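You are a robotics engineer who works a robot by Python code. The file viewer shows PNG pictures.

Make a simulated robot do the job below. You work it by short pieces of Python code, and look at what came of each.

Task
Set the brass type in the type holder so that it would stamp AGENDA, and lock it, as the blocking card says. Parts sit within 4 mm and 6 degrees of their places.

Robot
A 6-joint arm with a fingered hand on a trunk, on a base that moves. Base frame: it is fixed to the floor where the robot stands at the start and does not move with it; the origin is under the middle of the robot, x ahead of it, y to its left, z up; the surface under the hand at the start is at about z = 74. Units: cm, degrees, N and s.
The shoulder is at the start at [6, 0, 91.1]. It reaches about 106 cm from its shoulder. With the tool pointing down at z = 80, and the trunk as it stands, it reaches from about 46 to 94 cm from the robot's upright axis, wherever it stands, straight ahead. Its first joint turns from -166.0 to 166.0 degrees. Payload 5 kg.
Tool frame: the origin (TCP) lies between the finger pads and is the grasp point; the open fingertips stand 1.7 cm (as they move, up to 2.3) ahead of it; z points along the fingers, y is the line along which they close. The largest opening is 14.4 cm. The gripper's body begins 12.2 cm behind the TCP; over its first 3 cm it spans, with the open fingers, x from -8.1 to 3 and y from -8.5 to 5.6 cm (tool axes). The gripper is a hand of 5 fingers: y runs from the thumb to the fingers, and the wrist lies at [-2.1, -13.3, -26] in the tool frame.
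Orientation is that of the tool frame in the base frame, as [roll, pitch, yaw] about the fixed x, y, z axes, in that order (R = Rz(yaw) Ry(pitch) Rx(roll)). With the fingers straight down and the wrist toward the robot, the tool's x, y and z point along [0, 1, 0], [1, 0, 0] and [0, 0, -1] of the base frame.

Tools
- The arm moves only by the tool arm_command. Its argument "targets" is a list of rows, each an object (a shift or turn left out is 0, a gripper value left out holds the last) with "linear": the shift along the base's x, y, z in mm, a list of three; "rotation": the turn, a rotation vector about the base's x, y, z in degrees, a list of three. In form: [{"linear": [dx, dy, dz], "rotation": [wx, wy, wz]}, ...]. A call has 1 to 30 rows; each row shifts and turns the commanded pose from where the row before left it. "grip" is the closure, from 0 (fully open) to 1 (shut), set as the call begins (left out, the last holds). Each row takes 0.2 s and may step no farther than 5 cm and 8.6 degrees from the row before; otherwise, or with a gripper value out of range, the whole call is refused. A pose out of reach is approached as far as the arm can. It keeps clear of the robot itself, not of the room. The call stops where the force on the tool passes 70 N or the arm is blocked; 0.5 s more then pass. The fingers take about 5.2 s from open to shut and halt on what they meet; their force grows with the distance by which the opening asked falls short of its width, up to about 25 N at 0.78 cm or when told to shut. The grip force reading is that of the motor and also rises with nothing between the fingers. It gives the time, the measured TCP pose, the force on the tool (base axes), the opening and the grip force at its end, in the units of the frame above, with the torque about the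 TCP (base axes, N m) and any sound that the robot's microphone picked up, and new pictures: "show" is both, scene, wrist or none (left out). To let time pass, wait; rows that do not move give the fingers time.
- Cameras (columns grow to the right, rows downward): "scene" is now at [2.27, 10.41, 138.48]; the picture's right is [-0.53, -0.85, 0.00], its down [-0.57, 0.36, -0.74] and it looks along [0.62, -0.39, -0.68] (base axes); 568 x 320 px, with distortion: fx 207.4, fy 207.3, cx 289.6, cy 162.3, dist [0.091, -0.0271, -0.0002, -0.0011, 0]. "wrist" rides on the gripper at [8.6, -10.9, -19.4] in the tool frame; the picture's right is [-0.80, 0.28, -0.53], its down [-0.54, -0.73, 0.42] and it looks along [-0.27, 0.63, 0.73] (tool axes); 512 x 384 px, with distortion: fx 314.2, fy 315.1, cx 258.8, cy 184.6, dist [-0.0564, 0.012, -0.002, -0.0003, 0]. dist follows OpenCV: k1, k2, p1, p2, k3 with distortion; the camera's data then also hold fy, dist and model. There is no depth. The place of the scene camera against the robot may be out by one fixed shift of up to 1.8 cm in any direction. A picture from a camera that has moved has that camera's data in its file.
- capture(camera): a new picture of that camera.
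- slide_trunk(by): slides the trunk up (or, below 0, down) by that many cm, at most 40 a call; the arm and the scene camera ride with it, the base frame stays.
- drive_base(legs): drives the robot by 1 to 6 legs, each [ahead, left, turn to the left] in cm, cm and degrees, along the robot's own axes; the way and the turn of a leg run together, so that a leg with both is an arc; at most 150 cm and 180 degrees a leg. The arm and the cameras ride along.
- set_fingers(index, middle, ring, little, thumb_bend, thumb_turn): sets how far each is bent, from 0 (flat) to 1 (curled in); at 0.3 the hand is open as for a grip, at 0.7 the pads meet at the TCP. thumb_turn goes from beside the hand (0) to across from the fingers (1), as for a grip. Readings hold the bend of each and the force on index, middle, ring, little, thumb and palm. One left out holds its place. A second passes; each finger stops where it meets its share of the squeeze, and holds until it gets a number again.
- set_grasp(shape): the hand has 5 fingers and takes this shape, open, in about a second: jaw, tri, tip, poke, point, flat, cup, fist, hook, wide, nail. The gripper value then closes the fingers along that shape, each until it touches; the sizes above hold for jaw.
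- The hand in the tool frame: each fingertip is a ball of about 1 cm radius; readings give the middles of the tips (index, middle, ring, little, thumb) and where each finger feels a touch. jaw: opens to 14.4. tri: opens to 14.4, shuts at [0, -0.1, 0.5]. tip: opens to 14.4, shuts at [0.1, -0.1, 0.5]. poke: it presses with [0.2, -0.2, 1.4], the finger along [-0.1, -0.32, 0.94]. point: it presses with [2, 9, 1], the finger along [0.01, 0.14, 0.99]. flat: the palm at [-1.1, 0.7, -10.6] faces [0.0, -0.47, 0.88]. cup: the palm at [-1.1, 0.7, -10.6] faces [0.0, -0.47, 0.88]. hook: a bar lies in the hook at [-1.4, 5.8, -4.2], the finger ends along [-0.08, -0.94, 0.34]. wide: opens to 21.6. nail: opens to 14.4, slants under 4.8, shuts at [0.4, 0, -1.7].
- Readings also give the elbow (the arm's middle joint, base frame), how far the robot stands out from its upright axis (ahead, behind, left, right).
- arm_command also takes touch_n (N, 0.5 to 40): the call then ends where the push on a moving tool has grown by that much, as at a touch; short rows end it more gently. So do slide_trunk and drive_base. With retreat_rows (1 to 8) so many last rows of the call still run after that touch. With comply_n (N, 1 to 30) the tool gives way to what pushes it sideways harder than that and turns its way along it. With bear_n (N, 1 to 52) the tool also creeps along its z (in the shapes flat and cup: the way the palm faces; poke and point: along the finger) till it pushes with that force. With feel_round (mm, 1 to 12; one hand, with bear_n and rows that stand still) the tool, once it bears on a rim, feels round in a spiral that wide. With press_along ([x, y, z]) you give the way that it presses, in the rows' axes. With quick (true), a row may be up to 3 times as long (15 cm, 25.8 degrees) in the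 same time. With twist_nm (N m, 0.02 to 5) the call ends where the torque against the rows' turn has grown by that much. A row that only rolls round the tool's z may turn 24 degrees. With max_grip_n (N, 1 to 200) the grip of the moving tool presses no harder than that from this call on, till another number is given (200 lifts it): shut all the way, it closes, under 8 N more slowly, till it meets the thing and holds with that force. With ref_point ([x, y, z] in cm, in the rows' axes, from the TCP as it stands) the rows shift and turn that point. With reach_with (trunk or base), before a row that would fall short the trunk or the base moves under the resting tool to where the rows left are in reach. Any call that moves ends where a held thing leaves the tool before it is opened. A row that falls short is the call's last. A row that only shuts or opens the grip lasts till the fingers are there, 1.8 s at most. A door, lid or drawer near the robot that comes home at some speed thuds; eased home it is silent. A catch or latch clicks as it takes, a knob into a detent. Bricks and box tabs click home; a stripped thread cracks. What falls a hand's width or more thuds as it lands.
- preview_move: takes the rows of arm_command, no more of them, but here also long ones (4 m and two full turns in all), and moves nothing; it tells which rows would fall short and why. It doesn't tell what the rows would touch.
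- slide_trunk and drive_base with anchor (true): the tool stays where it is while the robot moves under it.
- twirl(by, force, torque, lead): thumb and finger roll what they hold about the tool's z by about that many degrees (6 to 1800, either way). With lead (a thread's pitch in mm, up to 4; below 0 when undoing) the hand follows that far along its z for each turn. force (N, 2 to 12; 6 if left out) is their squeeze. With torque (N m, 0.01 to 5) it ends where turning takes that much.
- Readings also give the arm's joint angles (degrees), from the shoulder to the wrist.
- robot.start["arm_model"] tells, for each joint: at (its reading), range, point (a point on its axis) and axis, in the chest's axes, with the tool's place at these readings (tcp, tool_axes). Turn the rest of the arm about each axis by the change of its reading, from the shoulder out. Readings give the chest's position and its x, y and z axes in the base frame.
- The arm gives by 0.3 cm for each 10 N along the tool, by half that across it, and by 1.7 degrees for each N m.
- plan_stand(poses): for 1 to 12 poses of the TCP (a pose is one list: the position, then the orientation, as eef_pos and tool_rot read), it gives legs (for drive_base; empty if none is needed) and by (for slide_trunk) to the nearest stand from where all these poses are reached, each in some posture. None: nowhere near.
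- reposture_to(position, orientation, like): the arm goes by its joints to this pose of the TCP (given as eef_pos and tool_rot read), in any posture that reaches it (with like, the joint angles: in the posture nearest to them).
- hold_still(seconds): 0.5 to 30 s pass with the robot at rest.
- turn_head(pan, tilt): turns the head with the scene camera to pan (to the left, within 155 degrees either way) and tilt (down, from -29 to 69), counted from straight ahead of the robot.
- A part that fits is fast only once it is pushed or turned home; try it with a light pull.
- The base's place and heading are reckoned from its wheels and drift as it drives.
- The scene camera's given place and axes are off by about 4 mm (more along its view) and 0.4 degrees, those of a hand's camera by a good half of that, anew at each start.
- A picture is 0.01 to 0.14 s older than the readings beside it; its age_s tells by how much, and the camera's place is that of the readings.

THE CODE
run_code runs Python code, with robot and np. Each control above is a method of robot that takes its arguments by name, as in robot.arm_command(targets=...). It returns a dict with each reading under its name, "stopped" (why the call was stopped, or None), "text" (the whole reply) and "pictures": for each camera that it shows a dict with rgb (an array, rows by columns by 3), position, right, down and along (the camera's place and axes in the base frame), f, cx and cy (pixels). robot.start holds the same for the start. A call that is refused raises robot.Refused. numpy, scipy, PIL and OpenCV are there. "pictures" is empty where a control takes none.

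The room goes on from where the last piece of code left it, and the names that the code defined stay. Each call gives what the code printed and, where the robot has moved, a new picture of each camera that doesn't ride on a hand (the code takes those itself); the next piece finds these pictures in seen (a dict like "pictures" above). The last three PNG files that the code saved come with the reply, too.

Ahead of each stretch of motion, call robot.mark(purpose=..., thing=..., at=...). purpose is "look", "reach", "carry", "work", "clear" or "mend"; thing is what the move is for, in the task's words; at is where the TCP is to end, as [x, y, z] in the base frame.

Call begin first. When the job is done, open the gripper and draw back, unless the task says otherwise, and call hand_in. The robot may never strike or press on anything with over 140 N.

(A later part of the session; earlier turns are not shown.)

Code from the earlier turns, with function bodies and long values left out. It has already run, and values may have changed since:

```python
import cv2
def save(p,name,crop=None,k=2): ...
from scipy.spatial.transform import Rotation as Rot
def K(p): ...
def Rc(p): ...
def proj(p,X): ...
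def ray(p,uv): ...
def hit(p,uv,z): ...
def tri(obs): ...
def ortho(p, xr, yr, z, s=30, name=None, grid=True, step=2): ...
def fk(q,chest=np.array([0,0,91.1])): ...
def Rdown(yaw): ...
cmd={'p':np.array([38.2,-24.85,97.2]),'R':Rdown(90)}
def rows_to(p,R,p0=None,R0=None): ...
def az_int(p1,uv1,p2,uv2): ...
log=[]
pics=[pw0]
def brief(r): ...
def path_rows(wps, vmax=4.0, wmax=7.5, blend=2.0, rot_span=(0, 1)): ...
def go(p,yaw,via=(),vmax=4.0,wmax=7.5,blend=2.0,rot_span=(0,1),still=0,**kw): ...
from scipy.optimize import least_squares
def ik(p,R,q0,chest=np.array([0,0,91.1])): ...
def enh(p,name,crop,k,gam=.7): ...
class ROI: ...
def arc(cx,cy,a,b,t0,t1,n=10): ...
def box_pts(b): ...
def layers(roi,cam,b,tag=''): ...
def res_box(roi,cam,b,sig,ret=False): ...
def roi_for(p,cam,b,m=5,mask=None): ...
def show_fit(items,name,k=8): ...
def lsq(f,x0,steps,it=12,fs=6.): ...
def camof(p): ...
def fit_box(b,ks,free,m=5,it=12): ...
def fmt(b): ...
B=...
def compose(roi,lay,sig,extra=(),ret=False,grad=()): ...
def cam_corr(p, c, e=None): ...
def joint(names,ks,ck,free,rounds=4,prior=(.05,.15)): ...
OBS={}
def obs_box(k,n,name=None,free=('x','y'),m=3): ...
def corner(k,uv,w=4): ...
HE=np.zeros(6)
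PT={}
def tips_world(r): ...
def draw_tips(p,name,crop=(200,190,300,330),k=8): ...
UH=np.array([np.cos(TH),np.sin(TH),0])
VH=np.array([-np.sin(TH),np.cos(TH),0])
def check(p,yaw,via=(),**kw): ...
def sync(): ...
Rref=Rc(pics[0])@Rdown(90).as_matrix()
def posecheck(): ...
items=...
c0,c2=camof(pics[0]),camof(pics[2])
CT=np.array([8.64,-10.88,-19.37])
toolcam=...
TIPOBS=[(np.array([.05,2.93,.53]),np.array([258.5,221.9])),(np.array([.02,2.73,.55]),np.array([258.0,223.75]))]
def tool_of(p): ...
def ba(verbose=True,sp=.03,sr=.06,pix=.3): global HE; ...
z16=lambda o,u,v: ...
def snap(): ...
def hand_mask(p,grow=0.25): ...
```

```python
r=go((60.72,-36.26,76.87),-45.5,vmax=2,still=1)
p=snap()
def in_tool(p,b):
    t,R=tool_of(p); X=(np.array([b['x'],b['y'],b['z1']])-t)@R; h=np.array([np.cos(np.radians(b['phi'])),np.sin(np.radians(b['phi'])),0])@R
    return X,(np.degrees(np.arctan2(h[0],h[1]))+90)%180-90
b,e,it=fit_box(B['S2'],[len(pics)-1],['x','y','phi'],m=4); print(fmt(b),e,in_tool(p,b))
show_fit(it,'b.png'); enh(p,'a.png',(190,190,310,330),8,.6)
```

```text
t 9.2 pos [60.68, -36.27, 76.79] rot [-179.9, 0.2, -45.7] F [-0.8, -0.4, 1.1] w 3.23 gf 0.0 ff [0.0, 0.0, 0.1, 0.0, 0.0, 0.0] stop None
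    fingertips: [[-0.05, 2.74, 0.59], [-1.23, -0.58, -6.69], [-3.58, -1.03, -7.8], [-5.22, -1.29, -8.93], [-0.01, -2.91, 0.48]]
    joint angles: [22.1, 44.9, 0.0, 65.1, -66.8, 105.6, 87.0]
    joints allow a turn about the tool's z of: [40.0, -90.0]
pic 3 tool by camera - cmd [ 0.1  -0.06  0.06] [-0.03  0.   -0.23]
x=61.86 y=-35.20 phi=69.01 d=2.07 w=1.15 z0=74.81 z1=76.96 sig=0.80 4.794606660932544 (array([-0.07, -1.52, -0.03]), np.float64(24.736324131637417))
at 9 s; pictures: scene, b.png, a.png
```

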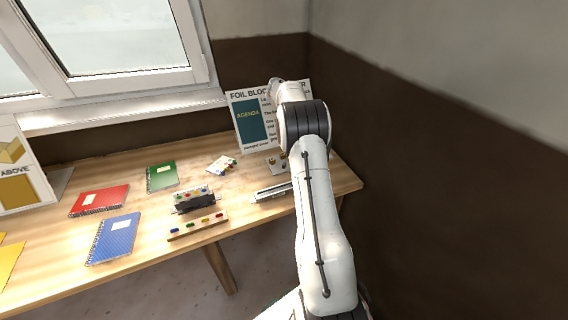

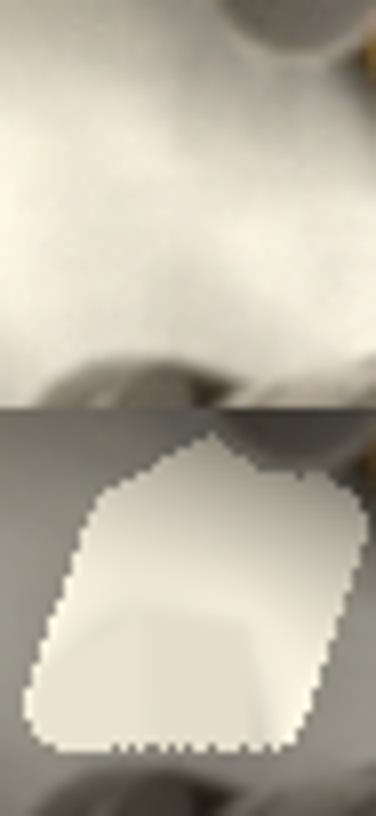

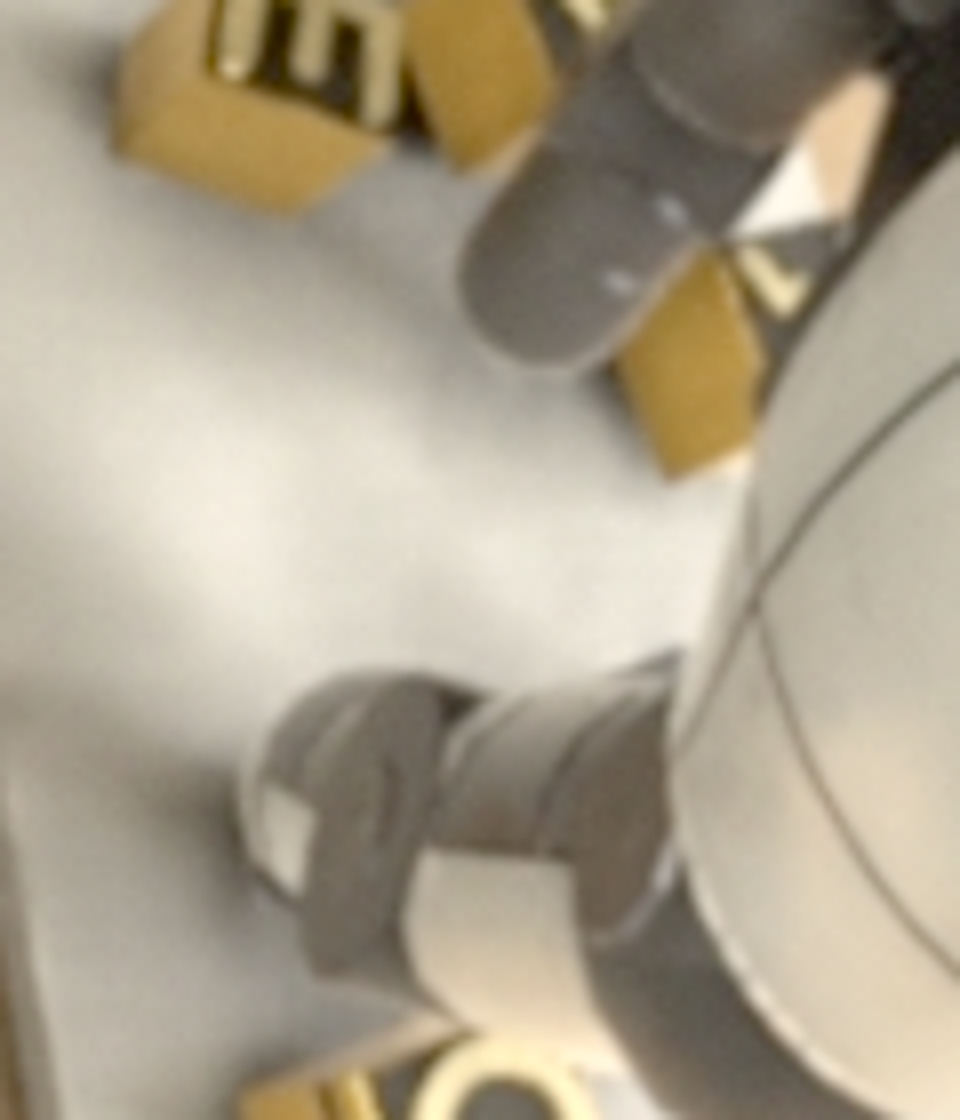

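```python
print(log[-1]['text'])
p2=robot.capture(camera='wrist')['pictures']['wrist']
enh(p2,'a.png',(0,0,512,384),3,.7)
s=robot.capture(camera='scene')['pictures']['scene']; enh(s,'b.png',(230,110,370,220),8,.8)
print(hit(camof(p),(190+670/8,190+658/8),76.9),hit(camof(p),(190+670/8,190+658/8),75.9),hit(camof(p),(190+670/8,190+658/8),74.8))
```

```text
time_s: 9.2
eef_pos: [60.68, -36.27, 76.79]
tool_rot: [-179.9, 0.2, -45.7]
force: [-0.8, -0.4, 1.1]
moment: [0.01, -0.03, 0.0]
gripper_width: 3.23
grip_force: 0.0
shape: tip
bend: [0.6, 0.93, 0.95, 0.96, 0.61, 1.0]
finger forces: [0.0, 0.0, 0.1, 0.0, 0.0, 0.0]
fingertips: [[-0.05, 2.74, 0.59], [-1.23, -0.58, -6.69], [-3.58, -1.03, -7.8], [-5.22, -1.29, -8.93], [-0.01, -2.91, 0.48]]
joint angles: [22.1, 44.9, 0.0, 65.1, -66.8, 105.6, 87.0]
elbow: [31.72, -10.57, 113.31]
joints allow a turn about the tool's z of: [40.0, -90.0]
trunk travel left (down, up): [-32.0, 27.0]
robot x, y, heading: [-0.07, 0.25, -0.2]
stands out: [77.6, 31.9, 31.9, 42.3]
chest position: [0.19, 0.03, 91.2]
chest axes: [[1.0, 0.0, -0.0014], [0.0, 1.0, 0.0005], [0.0014, -0.0005, 1.0]]
head pan, tilt: [-32.0, 42.6]
[ 59.58 -34.22  76.9 ] [ 58.8  -34.19  75.9 ] [ 57.95 -34.16  74.8 ]
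at 9 s; pictures: a.png, b.png
```

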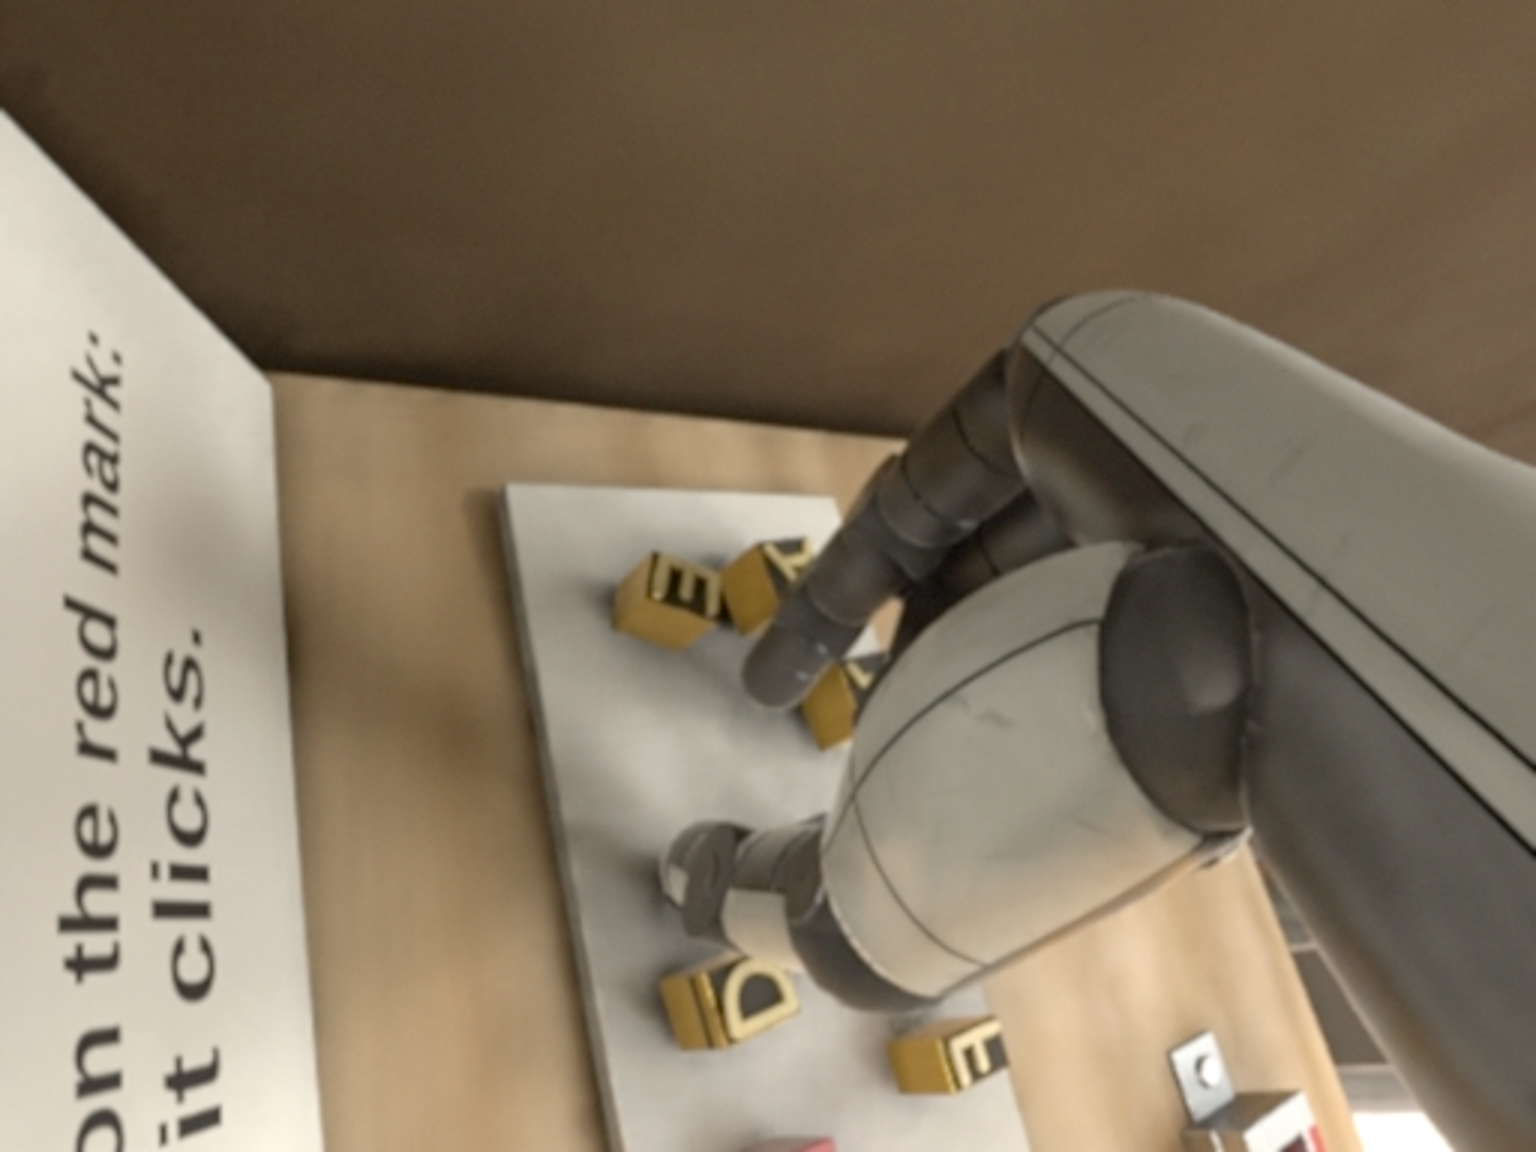

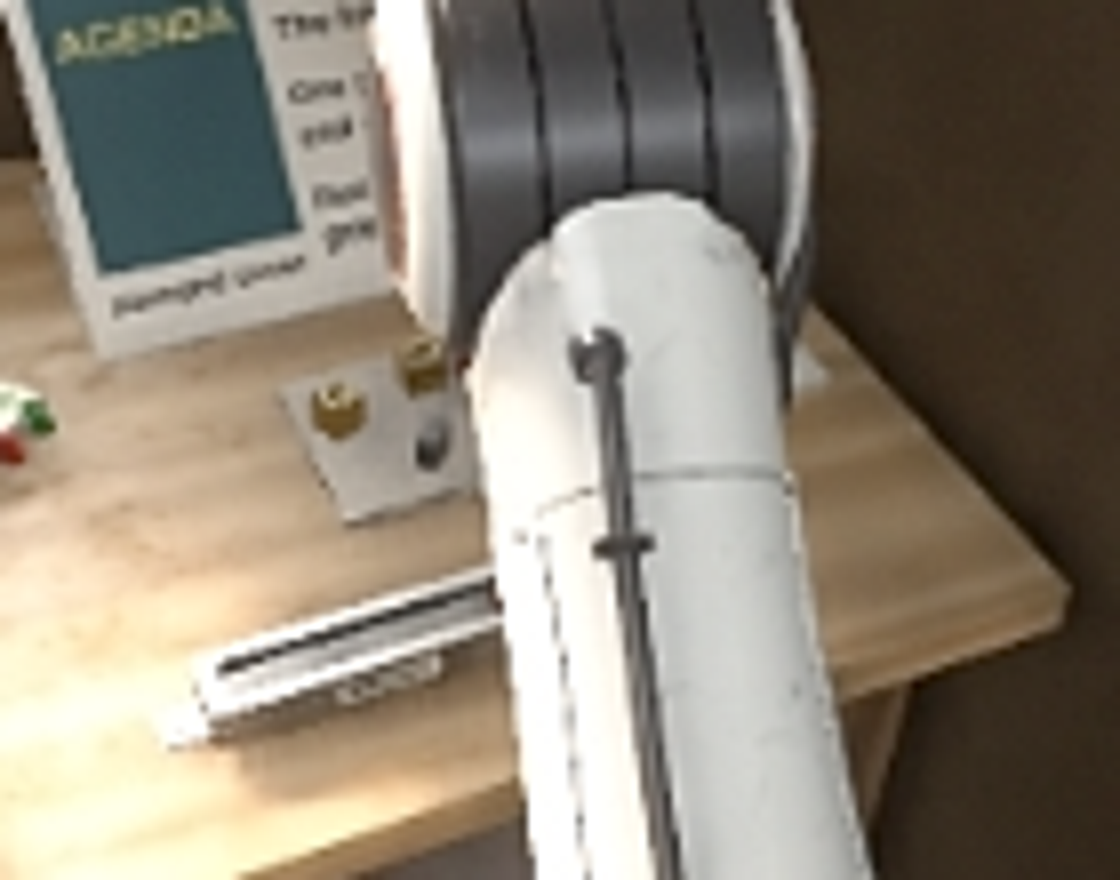

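```python
robot.mark(purpose='mend',thing='grey spacer',at=[58.6,-33.6,81.0])
r=go((58.6,-33.6,81.0),-45.5,via=[(60.72,-36.26,80.5)],vmax=2,blend=1.0,still=1)
p=snap(); enh(p,'a.png',(0,0,512,384),3,.7); ortho(camof(p),(50,70),(-46,-22),77,s=50,name='b.png')
```

```text
t 10.9 pos [58.81, -33.49, 81.24] rot [-179.9, 0.2, -45.7] F [0.5, 0.2, -0.4] w 3.23 gf 0.1 ff [0.0, 0.1, 0.0, 0.0, 0.0, 0.1] stop None
    fingertips: [[-0.05, 2.74, 0.59], [-1.23, -0.58, -6.69], [-3.58, -1.03, -7.8], [-5.22, -1.29, -8.93], [-0.01, -2.91, 0.48]]
    joint angles: [20.5, 37.5, 0.0, 71.2, -67.6, 108.3, 86.2]
    joints allow a turn about the tool's z of: [40.0, -90.0]
pic 4 tool by camera - cmd [0.11 0.12 0.14] [-0.01  0.09 -0.07]
at 11 s; pictures: scene, a.png, b.png
```

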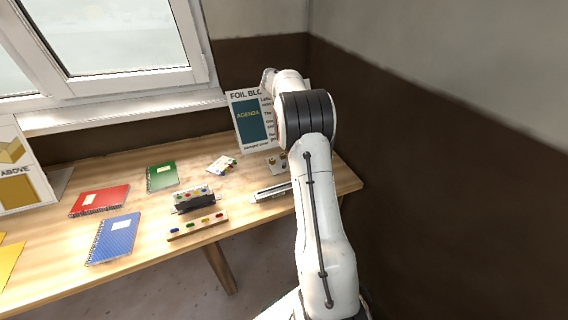

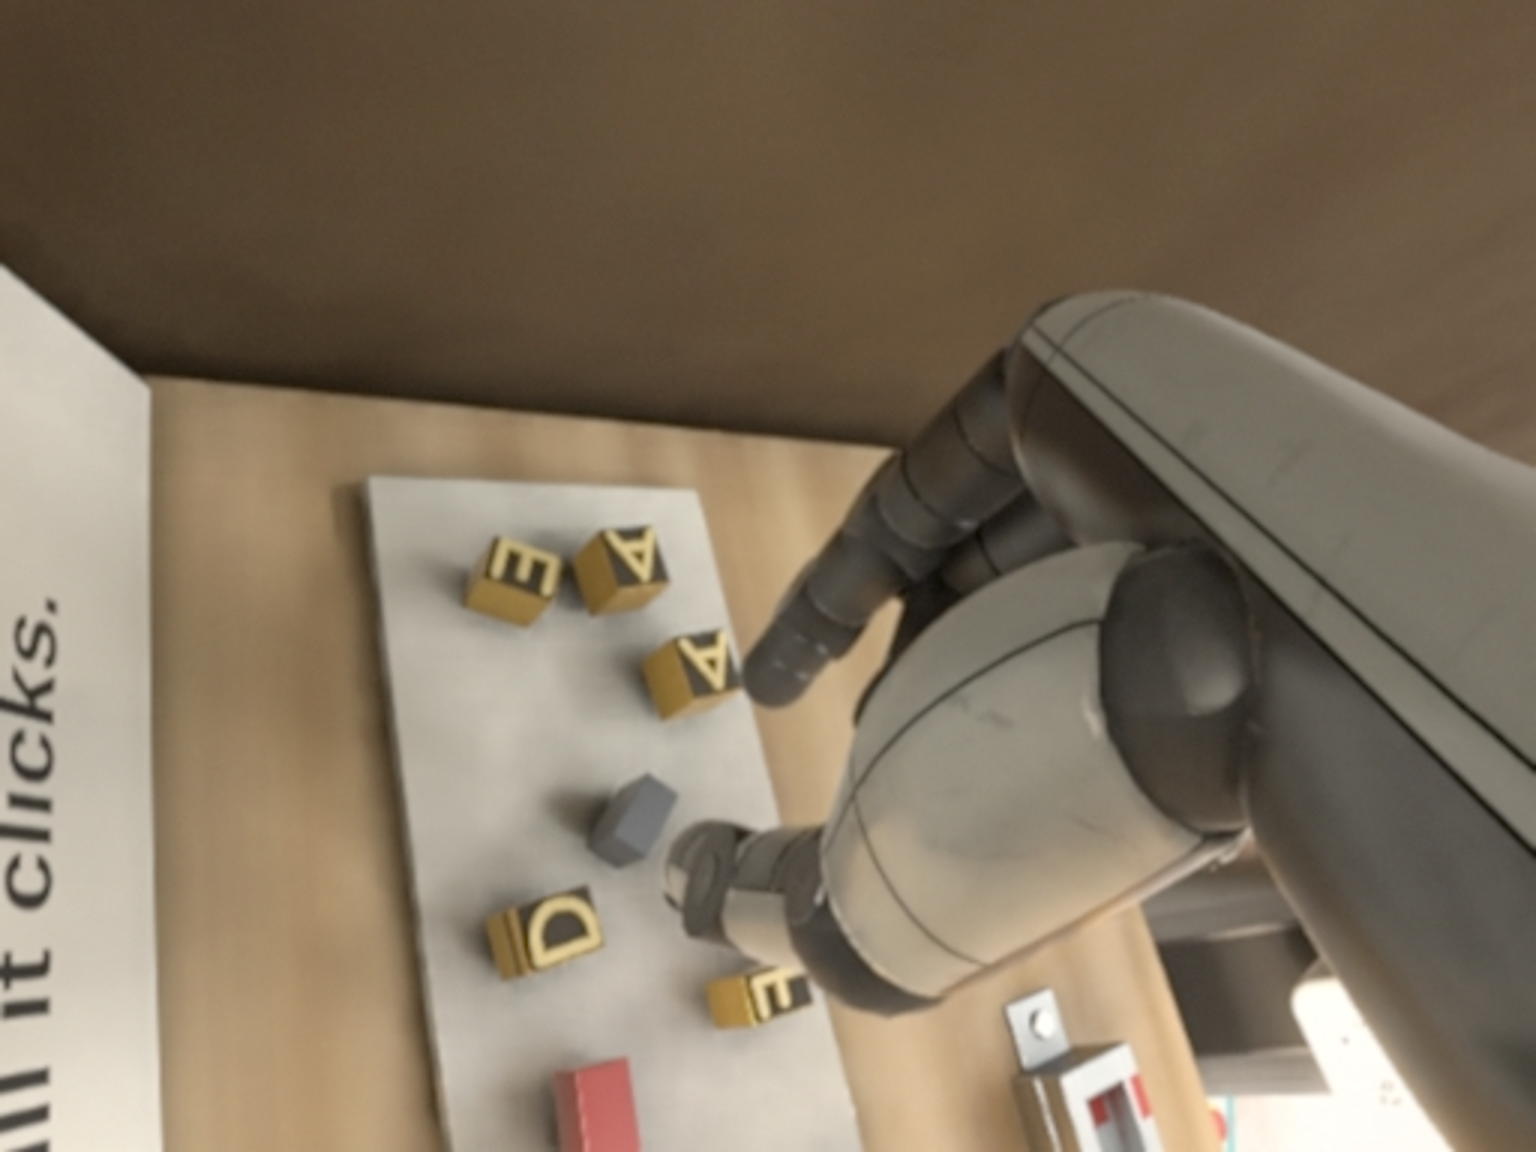

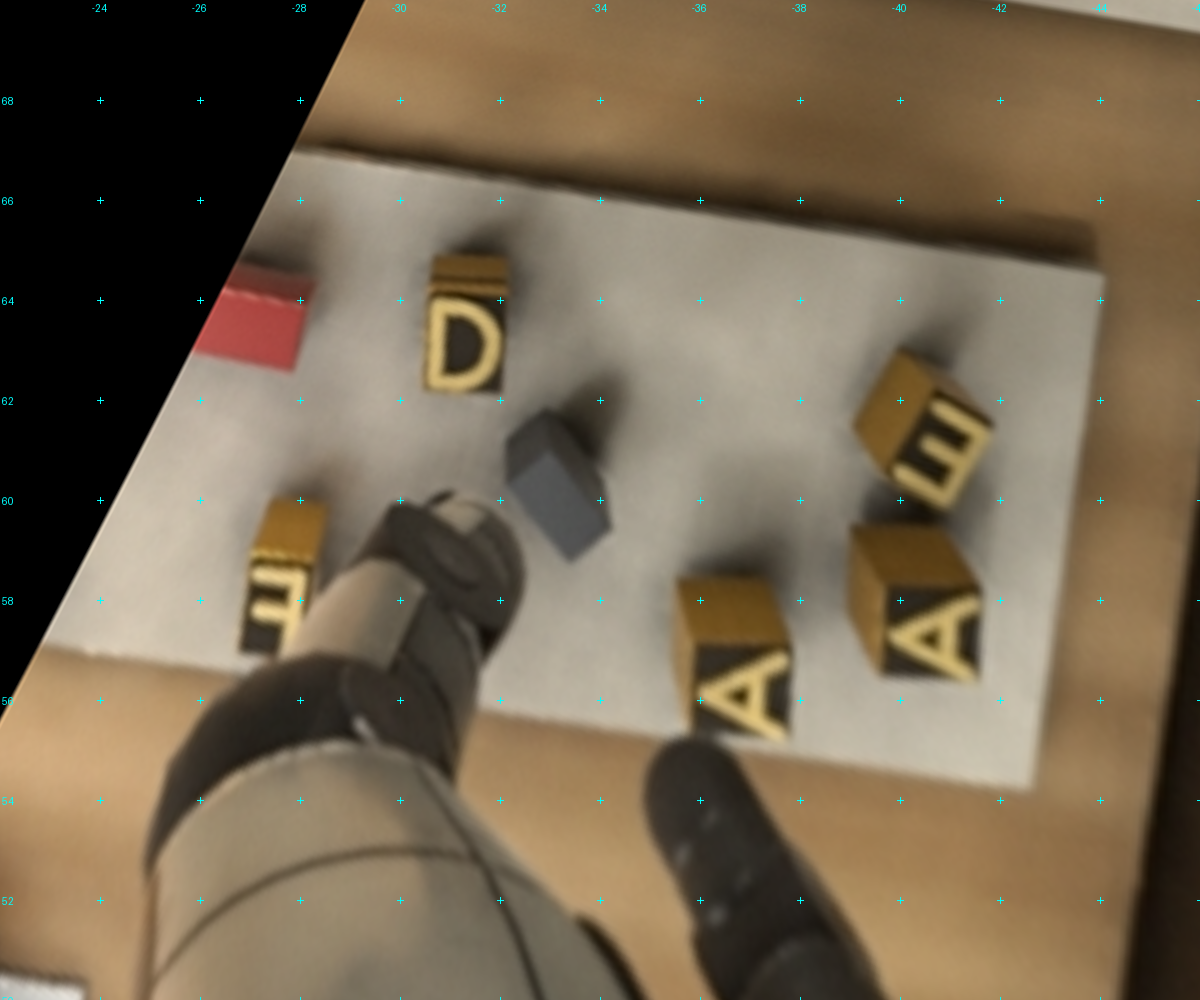

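```python
pics[3]['free']=hand_mask(pics[3],.12)
items=[]
for k,ns in ((3,('E','D','F')),(4,('D','E','A2','A1','F','W'))):
    for n in ns:
        b,e,it=obs_box(k,n); print(k,n,round(b['x']-B[n]['x'],2),round(b['y']-B[n]['y'],2),round(e,1)); items+=it
OBS[(3,'trayBR')]=np.array([504/3-.5,484/3-.5]);OBS[(3,'trayFR')]=np.array([834/3-.5,497/3-.5])
OBS[(4,'trayBR')]=np.array([368/3-.5,476/3-.5]);OBS[(4,'trayFR')]=np.array([695/3-.5,490/3-.5])
ba(sp=.07,sr=.1); sync(); posecheck()
B['S2b']=dict(B['S2'],x=59.85,y=-33.3,phi=38)
for m in (5,2): B['S2b'],e,it=fit_box(B['S2b'],[4],['x','y','phi'],m=m)
print(fmt(B['S2b']),e); show_fit(it+items[-1:],'a.png'); enh(pics[4],'b.png',(325,324,395,384),16)
```

```text
3 E 0.12 0.14 11.9
3 D 0.1 0.11 9.7
3 F 0.15 0.13 10.4
4 D 0.03 0.16 8.8
4 E 0.05 0.24 19.6
4 A2 0.11 0.2 12.8
4 A1 0.07 0.17 15.0
4 F 0.07 0.14 11.9
4 W -0.14 0.23 6.4
HE [ 0.13  0.07  0.03  0.03  0.08 -0.07] sd [0.08 0.09 0.15 0.15 0.15 0.19]
 pic 0 e [ 0.03 -0.04 -0.02  0.03  0.08  0.11] rms 0.15 worst hFR 0.47
 pic 1 e [ 0.01  0.03 -0.01 -0.04  0.02 -0.07] rms 0.09 worst W 0.31
 pic 2 e [-0.02  0.1   0.02 -0.06 -0.08 -0.09] rms 0.12 worst hFR 0.36
 pic 3 e [ 0.02 -0.02  0.06  0.03 -0.01 -0.01] rms 0.16 worst trayFR 0.26
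 pic 4 e [-0.02 -0.06 -0.05  0.04  0.    0.05] rms 0.16 worst trayFR 0.54
   A1 [ 56.19 -36.97  77.06] [0.06 0.05 0.12]
   A2 [ 57.28 -40.81  77.01] [0.21 0.11 0.32]
   C [ 63.97 -23.82  77.11] [0.12 0.08 0.21]
   D [ 63.17 -31.43  77.08] [0.07 0.06 0.12]
   E [ 61.02 -40.94  77.09] [0.07 0.06 0.13]
   F [ 57.88 -27.61  77.09] [0.06 0.06 0.12]
   G [ 63.25 -18.27  77.04] [0.12 0.09 0.19]
   N [ 56.33 -30.55  77.07] [0.08 0.07 0.18]
   S1 [ 58.45 -21.38  76.84] [0.1  0.08 0.18]
   S2 [ 60.81 -36.23  76.87] [0.06 0.05 0.12]
   W [ 63.42 -27.05  76.85] [0.07 0.07 0.12]
   cardTR [ 85.29 -51.86  97.35] [0.72 0.51 0.28]
   coverBL [ 77.8  -11.03  78.32] [0.26 0.15 0.24]
   coverBR [ 75.84 -22.75  78.3 ] [0.28 0.11 0.29]
   earB [ 47.75 -22.87  74.21] [0.09 0.08 0.13]
   earF [ 45.34 -22.46  74.33] [0.09 0.08 0.13]
   hBR [ 48.83 -20.82  76.38] [0.09 0.08 0.12]
   hFR [ 44.99 -20.17  76.42] [0.1  0.08 0.13]
   mark [ 45.62 -18.57  76.5 ] [0.1  0.09 0.13]
   trayBR [ 63.81 -45.41  74.86] [0.08 0.09 0.15]
   trayFR [ 52.44 -43.77  74.76] [0.07 0.07 0.14]
read-cmd [-0.02 -0.02  0.03] [ 0.  -0.1  0.1] cam-cmd [ 0. -0. -0.] [ 0.  0. -0.]
read-cmd [-0.02 -0.05  0.12] [-0.17  0.15  0.2 ] cam-cmd [0.05 0.03 0.15] [-0.08  0.11  0.22]
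read-cmd [0.14 0.03 0.04] [-0.28  0.01 -0.  ] cam-cmd [-0.   -0.01  0.23] [-0.39 -0.02 -0.04]
read-cmd [-0.04 -0.01 -0.08] [ 0.21  0.07 -0.2 ] cam-cmd [ 0.05 -0.06  0.07] [-0.03  0.   -0.23]
read-cmd [0.21 0.11 0.24] [ 0.21  0.07 -0.2 ] cam-cmd [0.06 0.11 0.15] [-0.01  0.09 -0.07]
x=59.75 y=-33.30 phi=42.25 d=2.07 w=1.15 z0=74.72 z1=76.87 sig=0.80 11.146627346372586
at 11 s; pictures: a.png, b.png
```

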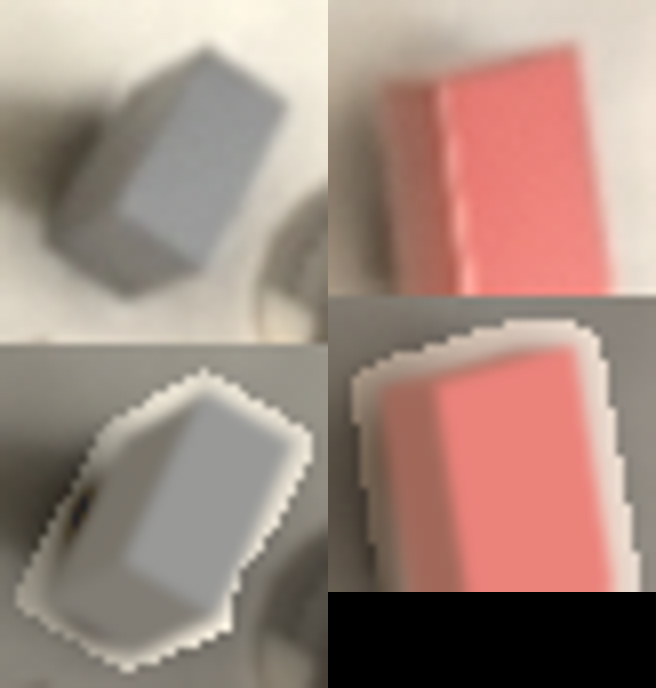

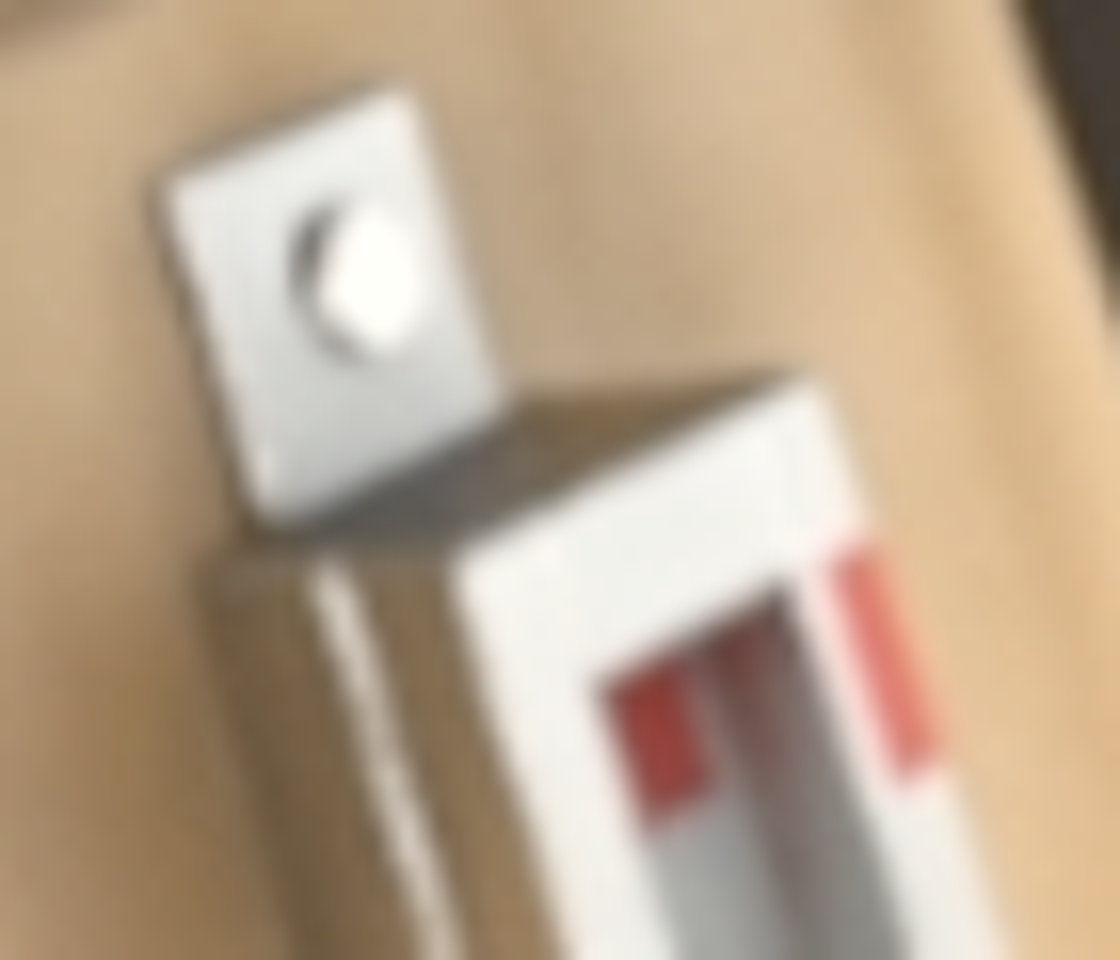

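```python
for p in pics:
    t,R=tool_of(p); print(t-p['cmd_p'],Rot.from_matrix(R@p['cmd_R'].as_matrix().T).as_rotvec(degrees=True))
o=(325,324)
OBS[(4,'hBR')]=z16(o,447,568);OBS[(4,'hFR')]=z16(o,822,372);OBS[(4,'mark')]=z16(o,888,665);OBS[(4,'earB')]=z16(o,156,183);OBS[(4,'earF')]=z16(o,408,86)
check((58.45,-21.38,80.5),35.6)
robot.mark(purpose='reach',thing='grey spacer',at=[58.45,-21.38,76.9])
r=go((58.45,-21.38,80.5),35.6,still=1)
p=snap(); enh(p,'a.png',(0,0,512,384),3,.8)
k=len(pics)-1
for n in ('S1','G','C'):
    b,e,it=obs_box(k,n,free=('x','y','phi')); print(n,fmt(b),e)
```

```text
[0.   0.02 0.05] [ 0.02 -0.09 -0.1 ]
[-0.03  0.04  0.14] [-0.14  0.17  0.24]
[0.09 0.09 0.13] [-0.3  -0.09  0.02]
[ 0.04 -0.09  0.04] [-0.04  0.01 -0.2 ]
[0.15 0.06 0.19] [-0.07  0.09 -0.09]
12 rows; every row is in reach
 q end [ 15.   7. 117. -53.  39.  60.] max step [1. 4. 6. 3. 7. 5.] min q5 39.0 wall gap (joint axes, hand) [23.85  8.31]
t 13.7 pos [58.39, -21.24, 80.45] rot [179.8, 0.3, 35.5] F [-0.9, -0.4, -0.2] w 3.23 gf 0.1 ff [0.0, 0.2, 0.1, 0.1, 0.0, 0.0] stop None
    fingertips: [[-0.05, 2.74, 0.59], [-1.23, -0.58, -6.69], [-3.58, -1.03, -7.8], [-5.22, -1.29, -8.93], [-0.01, -2.91, 0.48]]
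    joint angles: [14.9, 6.8, 0.0, 116.5, -53.6, 40.0, 60.8]
    joints allow a turn about the tool's z of: [190.0, -20.0]
pic 5 tool by camera - cmd [0.13 0.15 0.03] [-0.3   0.06 -0.06]
S1 x=58.48 y=-21.41 phi=-54.51 d=2.05 w=1.13 z0=74.82 z1=76.84 sig=0.80 3.7007555629776197
G d=2.05 z0=74.76 z1=77.04 sig=0.80 gh=0.03 ma=0.12 mb=0.28 gr=0.12 nk=0.62 x=63.30 y=-18.30 phi=104.26 w=2.00 9.243181324641567
C d=1.89 z0=74.70 z1=77.11 sig=0.80 gh=0.03 ma=0.09 mb=0.19 gr=0.16 nk=0.62 x=64.04 y=-23.75 phi=-6.52 w=2.13 11.144098481502219
at 14 s; pictures: scene, a.png
```

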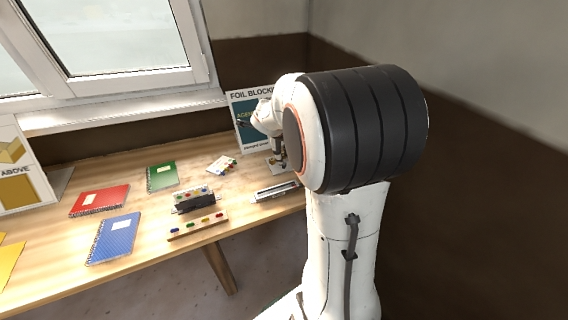

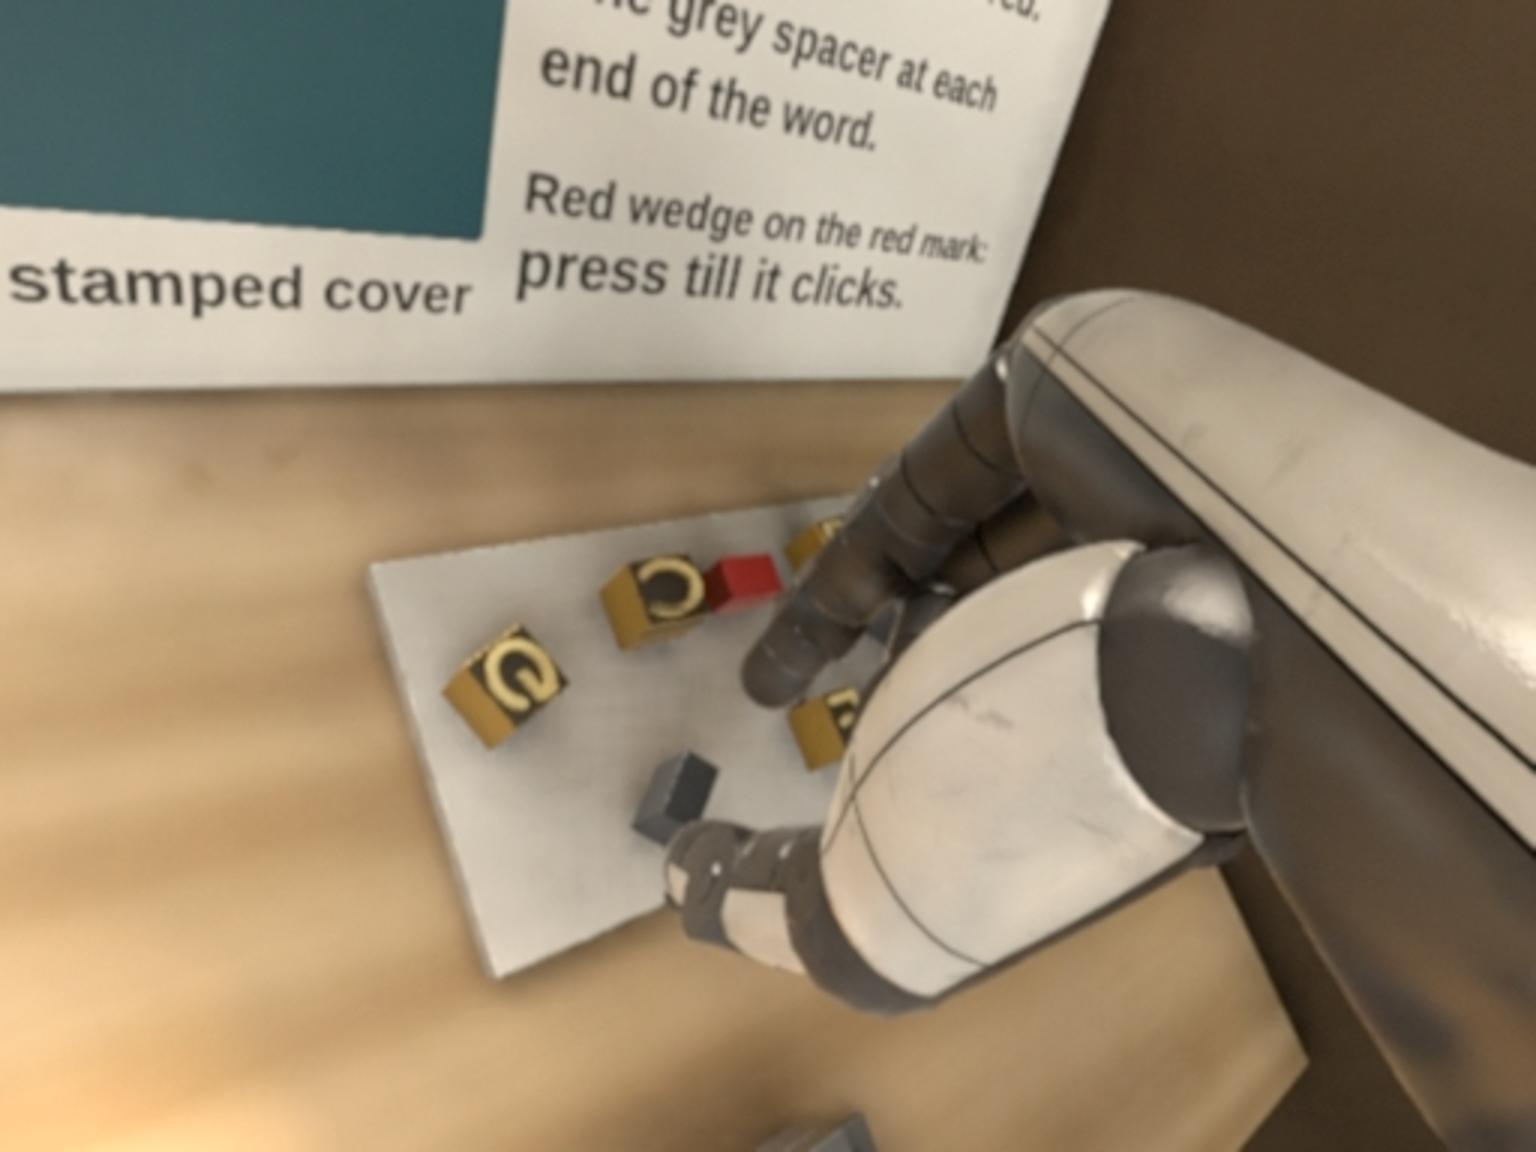

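```python
OBS[(5,'coverBR')]=corner(5,(482/3,240/3)); OBS[(5,'trayBL')]=np.array([370/3-.5,565/3-.5])
r=go((58.38,-21.54,76.85),35.6,vmax=1.5,still=1)
p=snap()
b,e,it=fit_box(B['S1'],[len(pics)-1],['x','y','phi'],m=3); print(fmt(b),e,in_tool(p,b))
show_fit(it,'b.png'); enh(p,'a.png',(190,190,310,330),7,.6)
```

```text
t 15.1 pos [58.39, -21.32, 77.04] rot [179.8, 0.3, 35.4] F [0.1, -1.4, -0.1] w 3.23 gf 0.0 ff [0.0, 0.1, 0.1, 0.1, 0.0, 0.0] stop None
    fingertips: [[-0.05, 2.74, 0.59], [-1.23, -0.58, -6.69], [-3.58, -1.03, -7.8], [-5.22, -1.29, -8.93], [-0.01, -2.91, 0.48]]
    joint angles: [15.1, 9.7, 0.0, 118.4, -57.8, 35.9, 68.2]
    joints allow a turn about the tool's z of: [190.0, -20.0]
pic 6 tool by camera - cmd [0.03 0.14 0.14] [-0.2   0.08 -0.33]
x=58.29 y=-21.40 phi=-57.00 d=2.05 w=1.13 z0=74.82 z1=76.84 sig=0.80 4.8634248801238815 (array([-0.09, -0.07,  0.14]), np.float64(-2.2652845144188944))
at 15 s; pictures: scene, b.png, a.png
```

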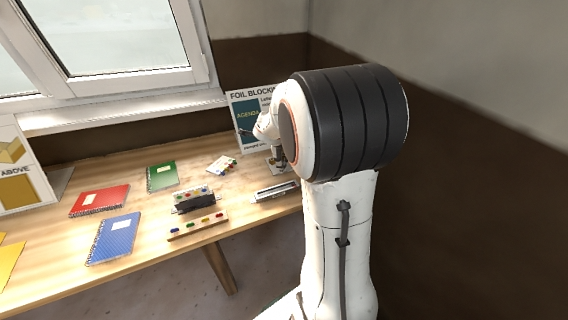

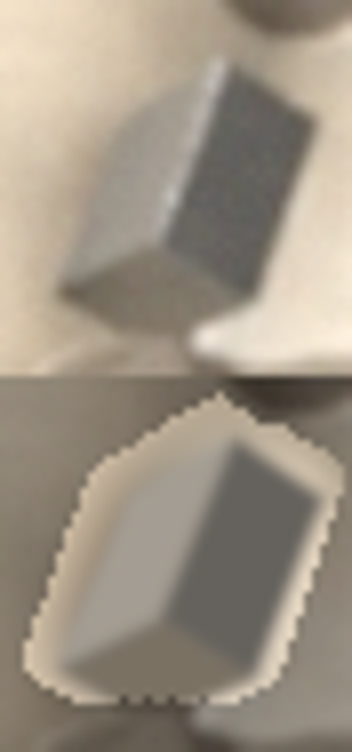

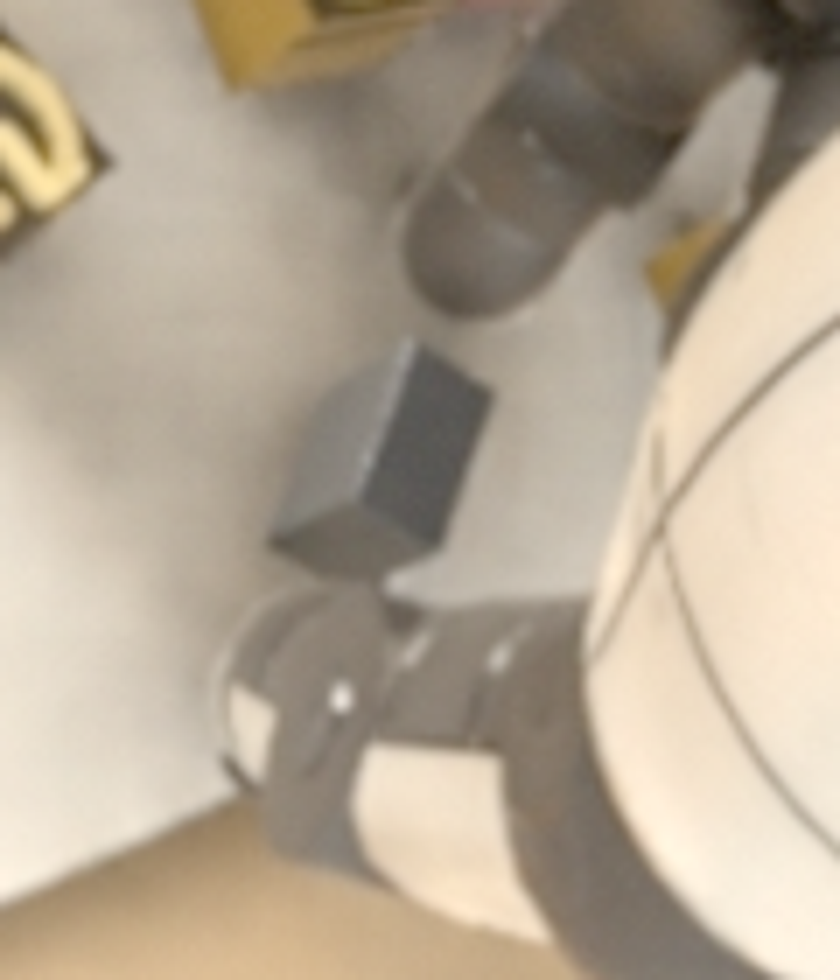

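```python
def grip(g,n=1,**kw):
    r=robot.arm_command(targets=[{}]*n,grip=g,**kw); log.append(r); brief(r); return r
r=grip(1.0,max_grip_n=8)
p=snap()
b,e,it=fit_box(B['S1'],[len(pics)-1],['x','y','phi'],m=3); print(fmt(b),e,in_tool(p,b))
show_fit(it,'b.png'); enh(p,'a.png',(190,190,310,330),7,.6)
```

```text
t 16.6 pos [58.39, -21.33, 77.04] rot [179.8, 0.3, 35.4] F [0.6, -0.2, 1.2] w 1.73 gf 7.9 ff [7.3, 0.0, 0.1, 0.0, 7.3, 0.0] stop None
    mean force: [-0.08, -0.07, 0.02]
    fingertips: [[0.1, 1.92, 0.5], [-1.21, -0.58, -7.68], [-3.5, -0.98, -8.54], [-5.09, -1.0, -9.47], [-0.02, -1.78, 0.42]]
    touch: [[0.09, 1.18, 0.49], -, -, -, [-0.01, -0.91, 0.42]]
    joint angles: [15.2, 9.7, 0.0, 118.4, -57.8, 35.9, 68.2]
    joints allow a turn about the tool's z of: [190.0, -20.0]
pic 7 tool by camera - cmd [0.04 0.13 0.13] [-0.21  0.09 -0.34]
x=58.59 y=-21.63 phi=-52.66 d=2.05 w=1.13 z0=74.82 z1=76.84 sig=0.80 2.8755071473429035 (array([0.01, 0.28, 0.14]), np.float64(2.0812883697716273))
at 17 s; pictures: scene, b.png, a.png
```

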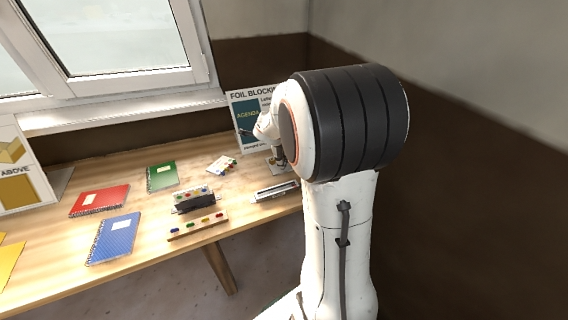

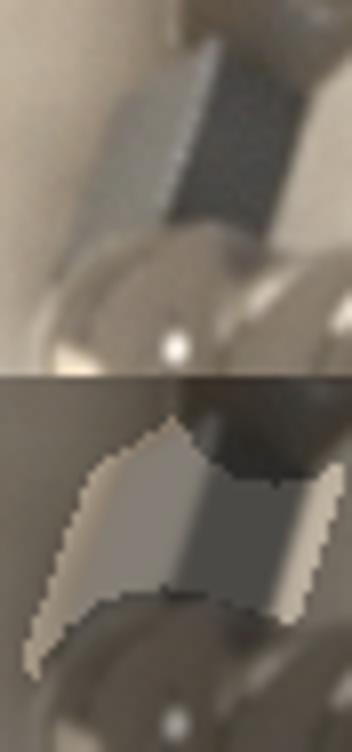

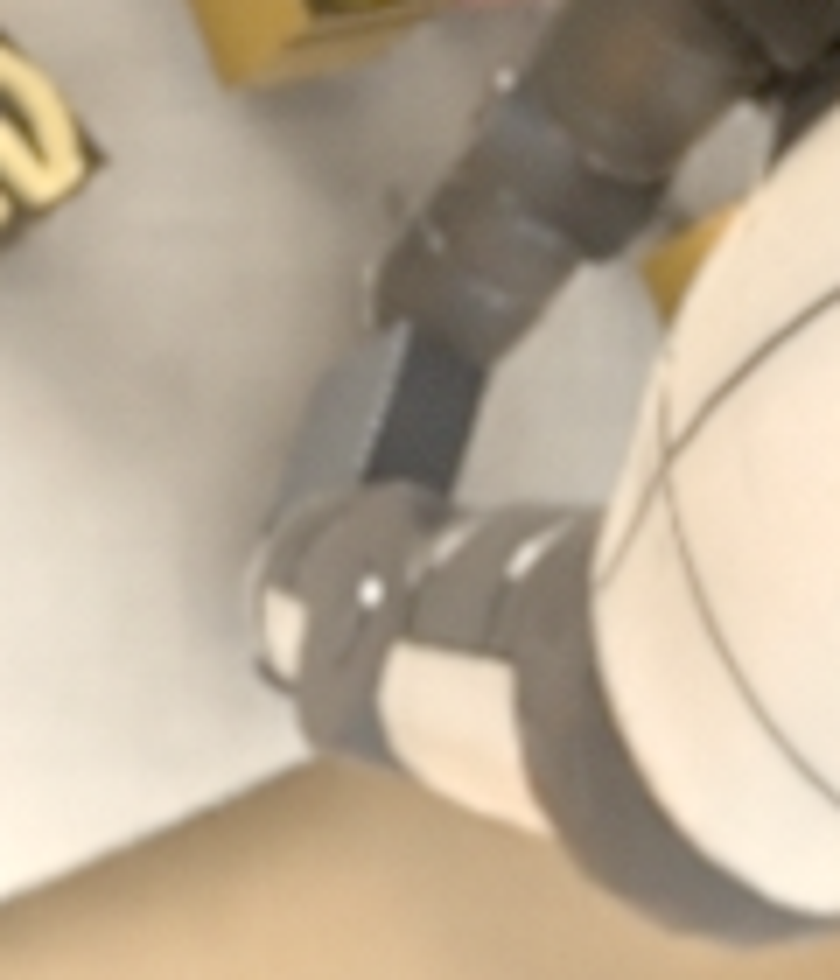

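```python
ba(verbose=False,sp=.07,sr=.1); sync()
o=(38,125)
OBS[(0,'iBL')]=z16(o,648,230);OBS[(0,'iFL')]=z16(o,445,378);OBS[(0,'hBL')]=z16(o,620,102);OBS[(0,'earLB')]=z16(o,320,112);OBS[(0,'earLF')]=z16(o,97,262)
OBS[(0,'iBR')]=z16((120,190),735,355);OBS[(0,'iFR')]=z16((120,190),577,512);OBS[(4,'iBR')]=z16((325,324),587,682);OBS[(4,'iFR')]=z16((325,324),787,575);OBS[(2,'iBR')]=z16((345,330),607,727);OBS[(2,'iFR')]=z16((345,330),787,612)
ba(verbose=False,sp=.07,sr=.1)
c0=camof(pics[0])
for n in ('iBL','iFL','hBL','iBR','iFR','hBR','hFR'): X=hit(c0,OBS[(0,n)],76.42); print(n,X,round(X@UH,2),round(X@VH,2),PT.get(n))
L=(hit(c0,OBS[(0,'iBL')],76.42)+hit(c0,OBS[(0,'iFL')],76.42))/2; Rr=(hit(c0,OBS[(0,'iBR')],76.42)+hit(c0,OBS[(0,'iFR')],76.42))/2
print(np.degrees(np.arctan2(*(L-Rr)[[1,0]])),np.linalg.norm(L-Rr))
tgt=L-VH*0.8-UH*0.13; tgt[2]=79.6
via=[cmd['p']+[0,0,3.6]]
check(tgt,80.5,via=via,rot_span=(.15,.95),vmax=3,wmax=5)
robot.mark(purpose='carry',thing='grey spacer',at=[float(tgt[0]),float(tgt[1]),77.8])
r=go(tgt,80.5,via=via,rot_span=(.15,.95),vmax=3,wmax=5,blend=1.2,still=2)
p=snap(); enh(p,'a.png',(0,0,512,384),3,.9);enh(p,'b.png',(170,190,310,330),8,.9)
```

```text
iBL [50.6  -4.98 76.42] 50.75 2.99 None
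iFL [48.46 -4.68 76.42] 48.6 2.96 None
hBL [51.49 -4.11 76.42] 51.5 3.99 None
iBR [ 48.15 -19.72  76.42] 50.64 -11.94 [ 48.14 -19.72  76.44]
iFR [ 46.14 -19.26  76.42] 48.59 -11.8 [ 46.08 -19.33  76.44]
hBR [ 48.84 -20.77  76.42] 51.49 -12.88 [ 48.83 -20.79  76.4 ]
hFR [ 44.96 -20.22  76.42] 47.57 -12.94 [ 44.99 -20.16  76.44]
80.77689451223027 14.848835224619666
12 rows; every row is in reach
 q end [ 10. -15. 141.  -3.  20.  -8.] max step [ 2.  3.  3.  9.  3. 12.] min q5 20.0 wall gap (joint axes, hand) [31.36 17.75]
t 20.0 pos [49.29, -5.44, 79.72] rot [180.0, 0.1, 80.4] F [-0.1, -0.1, 0.2] w 1.77 gf 8.3 ff [7.4, 0.1, 0.1, 0.0, 7.5, 0.0] stop None
    mean force: [0.0, 0.2, -0.11]
    fingertips: [[0.1, 1.92, 0.5], [-1.24, -0.29, -8.37], [-3.63, -0.72, -9.29], [-5.18, -0.78, -9.95], [0.05, -1.81, 0.38]]
    touch: [[0.09, 1.19, 0.53], -, -, -, [0.13, -0.89, 0.35]]
    joint angles: [9.9, -15.3, 0.0, 140.6, -5.1, 20.2, -5.3]
    joints allow a turn about the tool's z of: [0.0, 0.0]
pic 8 tool by camera - cmd [-0.04  0.2   0.13] [-0.19 -0.13 -0.29]
at 20 s; pictures: scene, a.png, b.png
```

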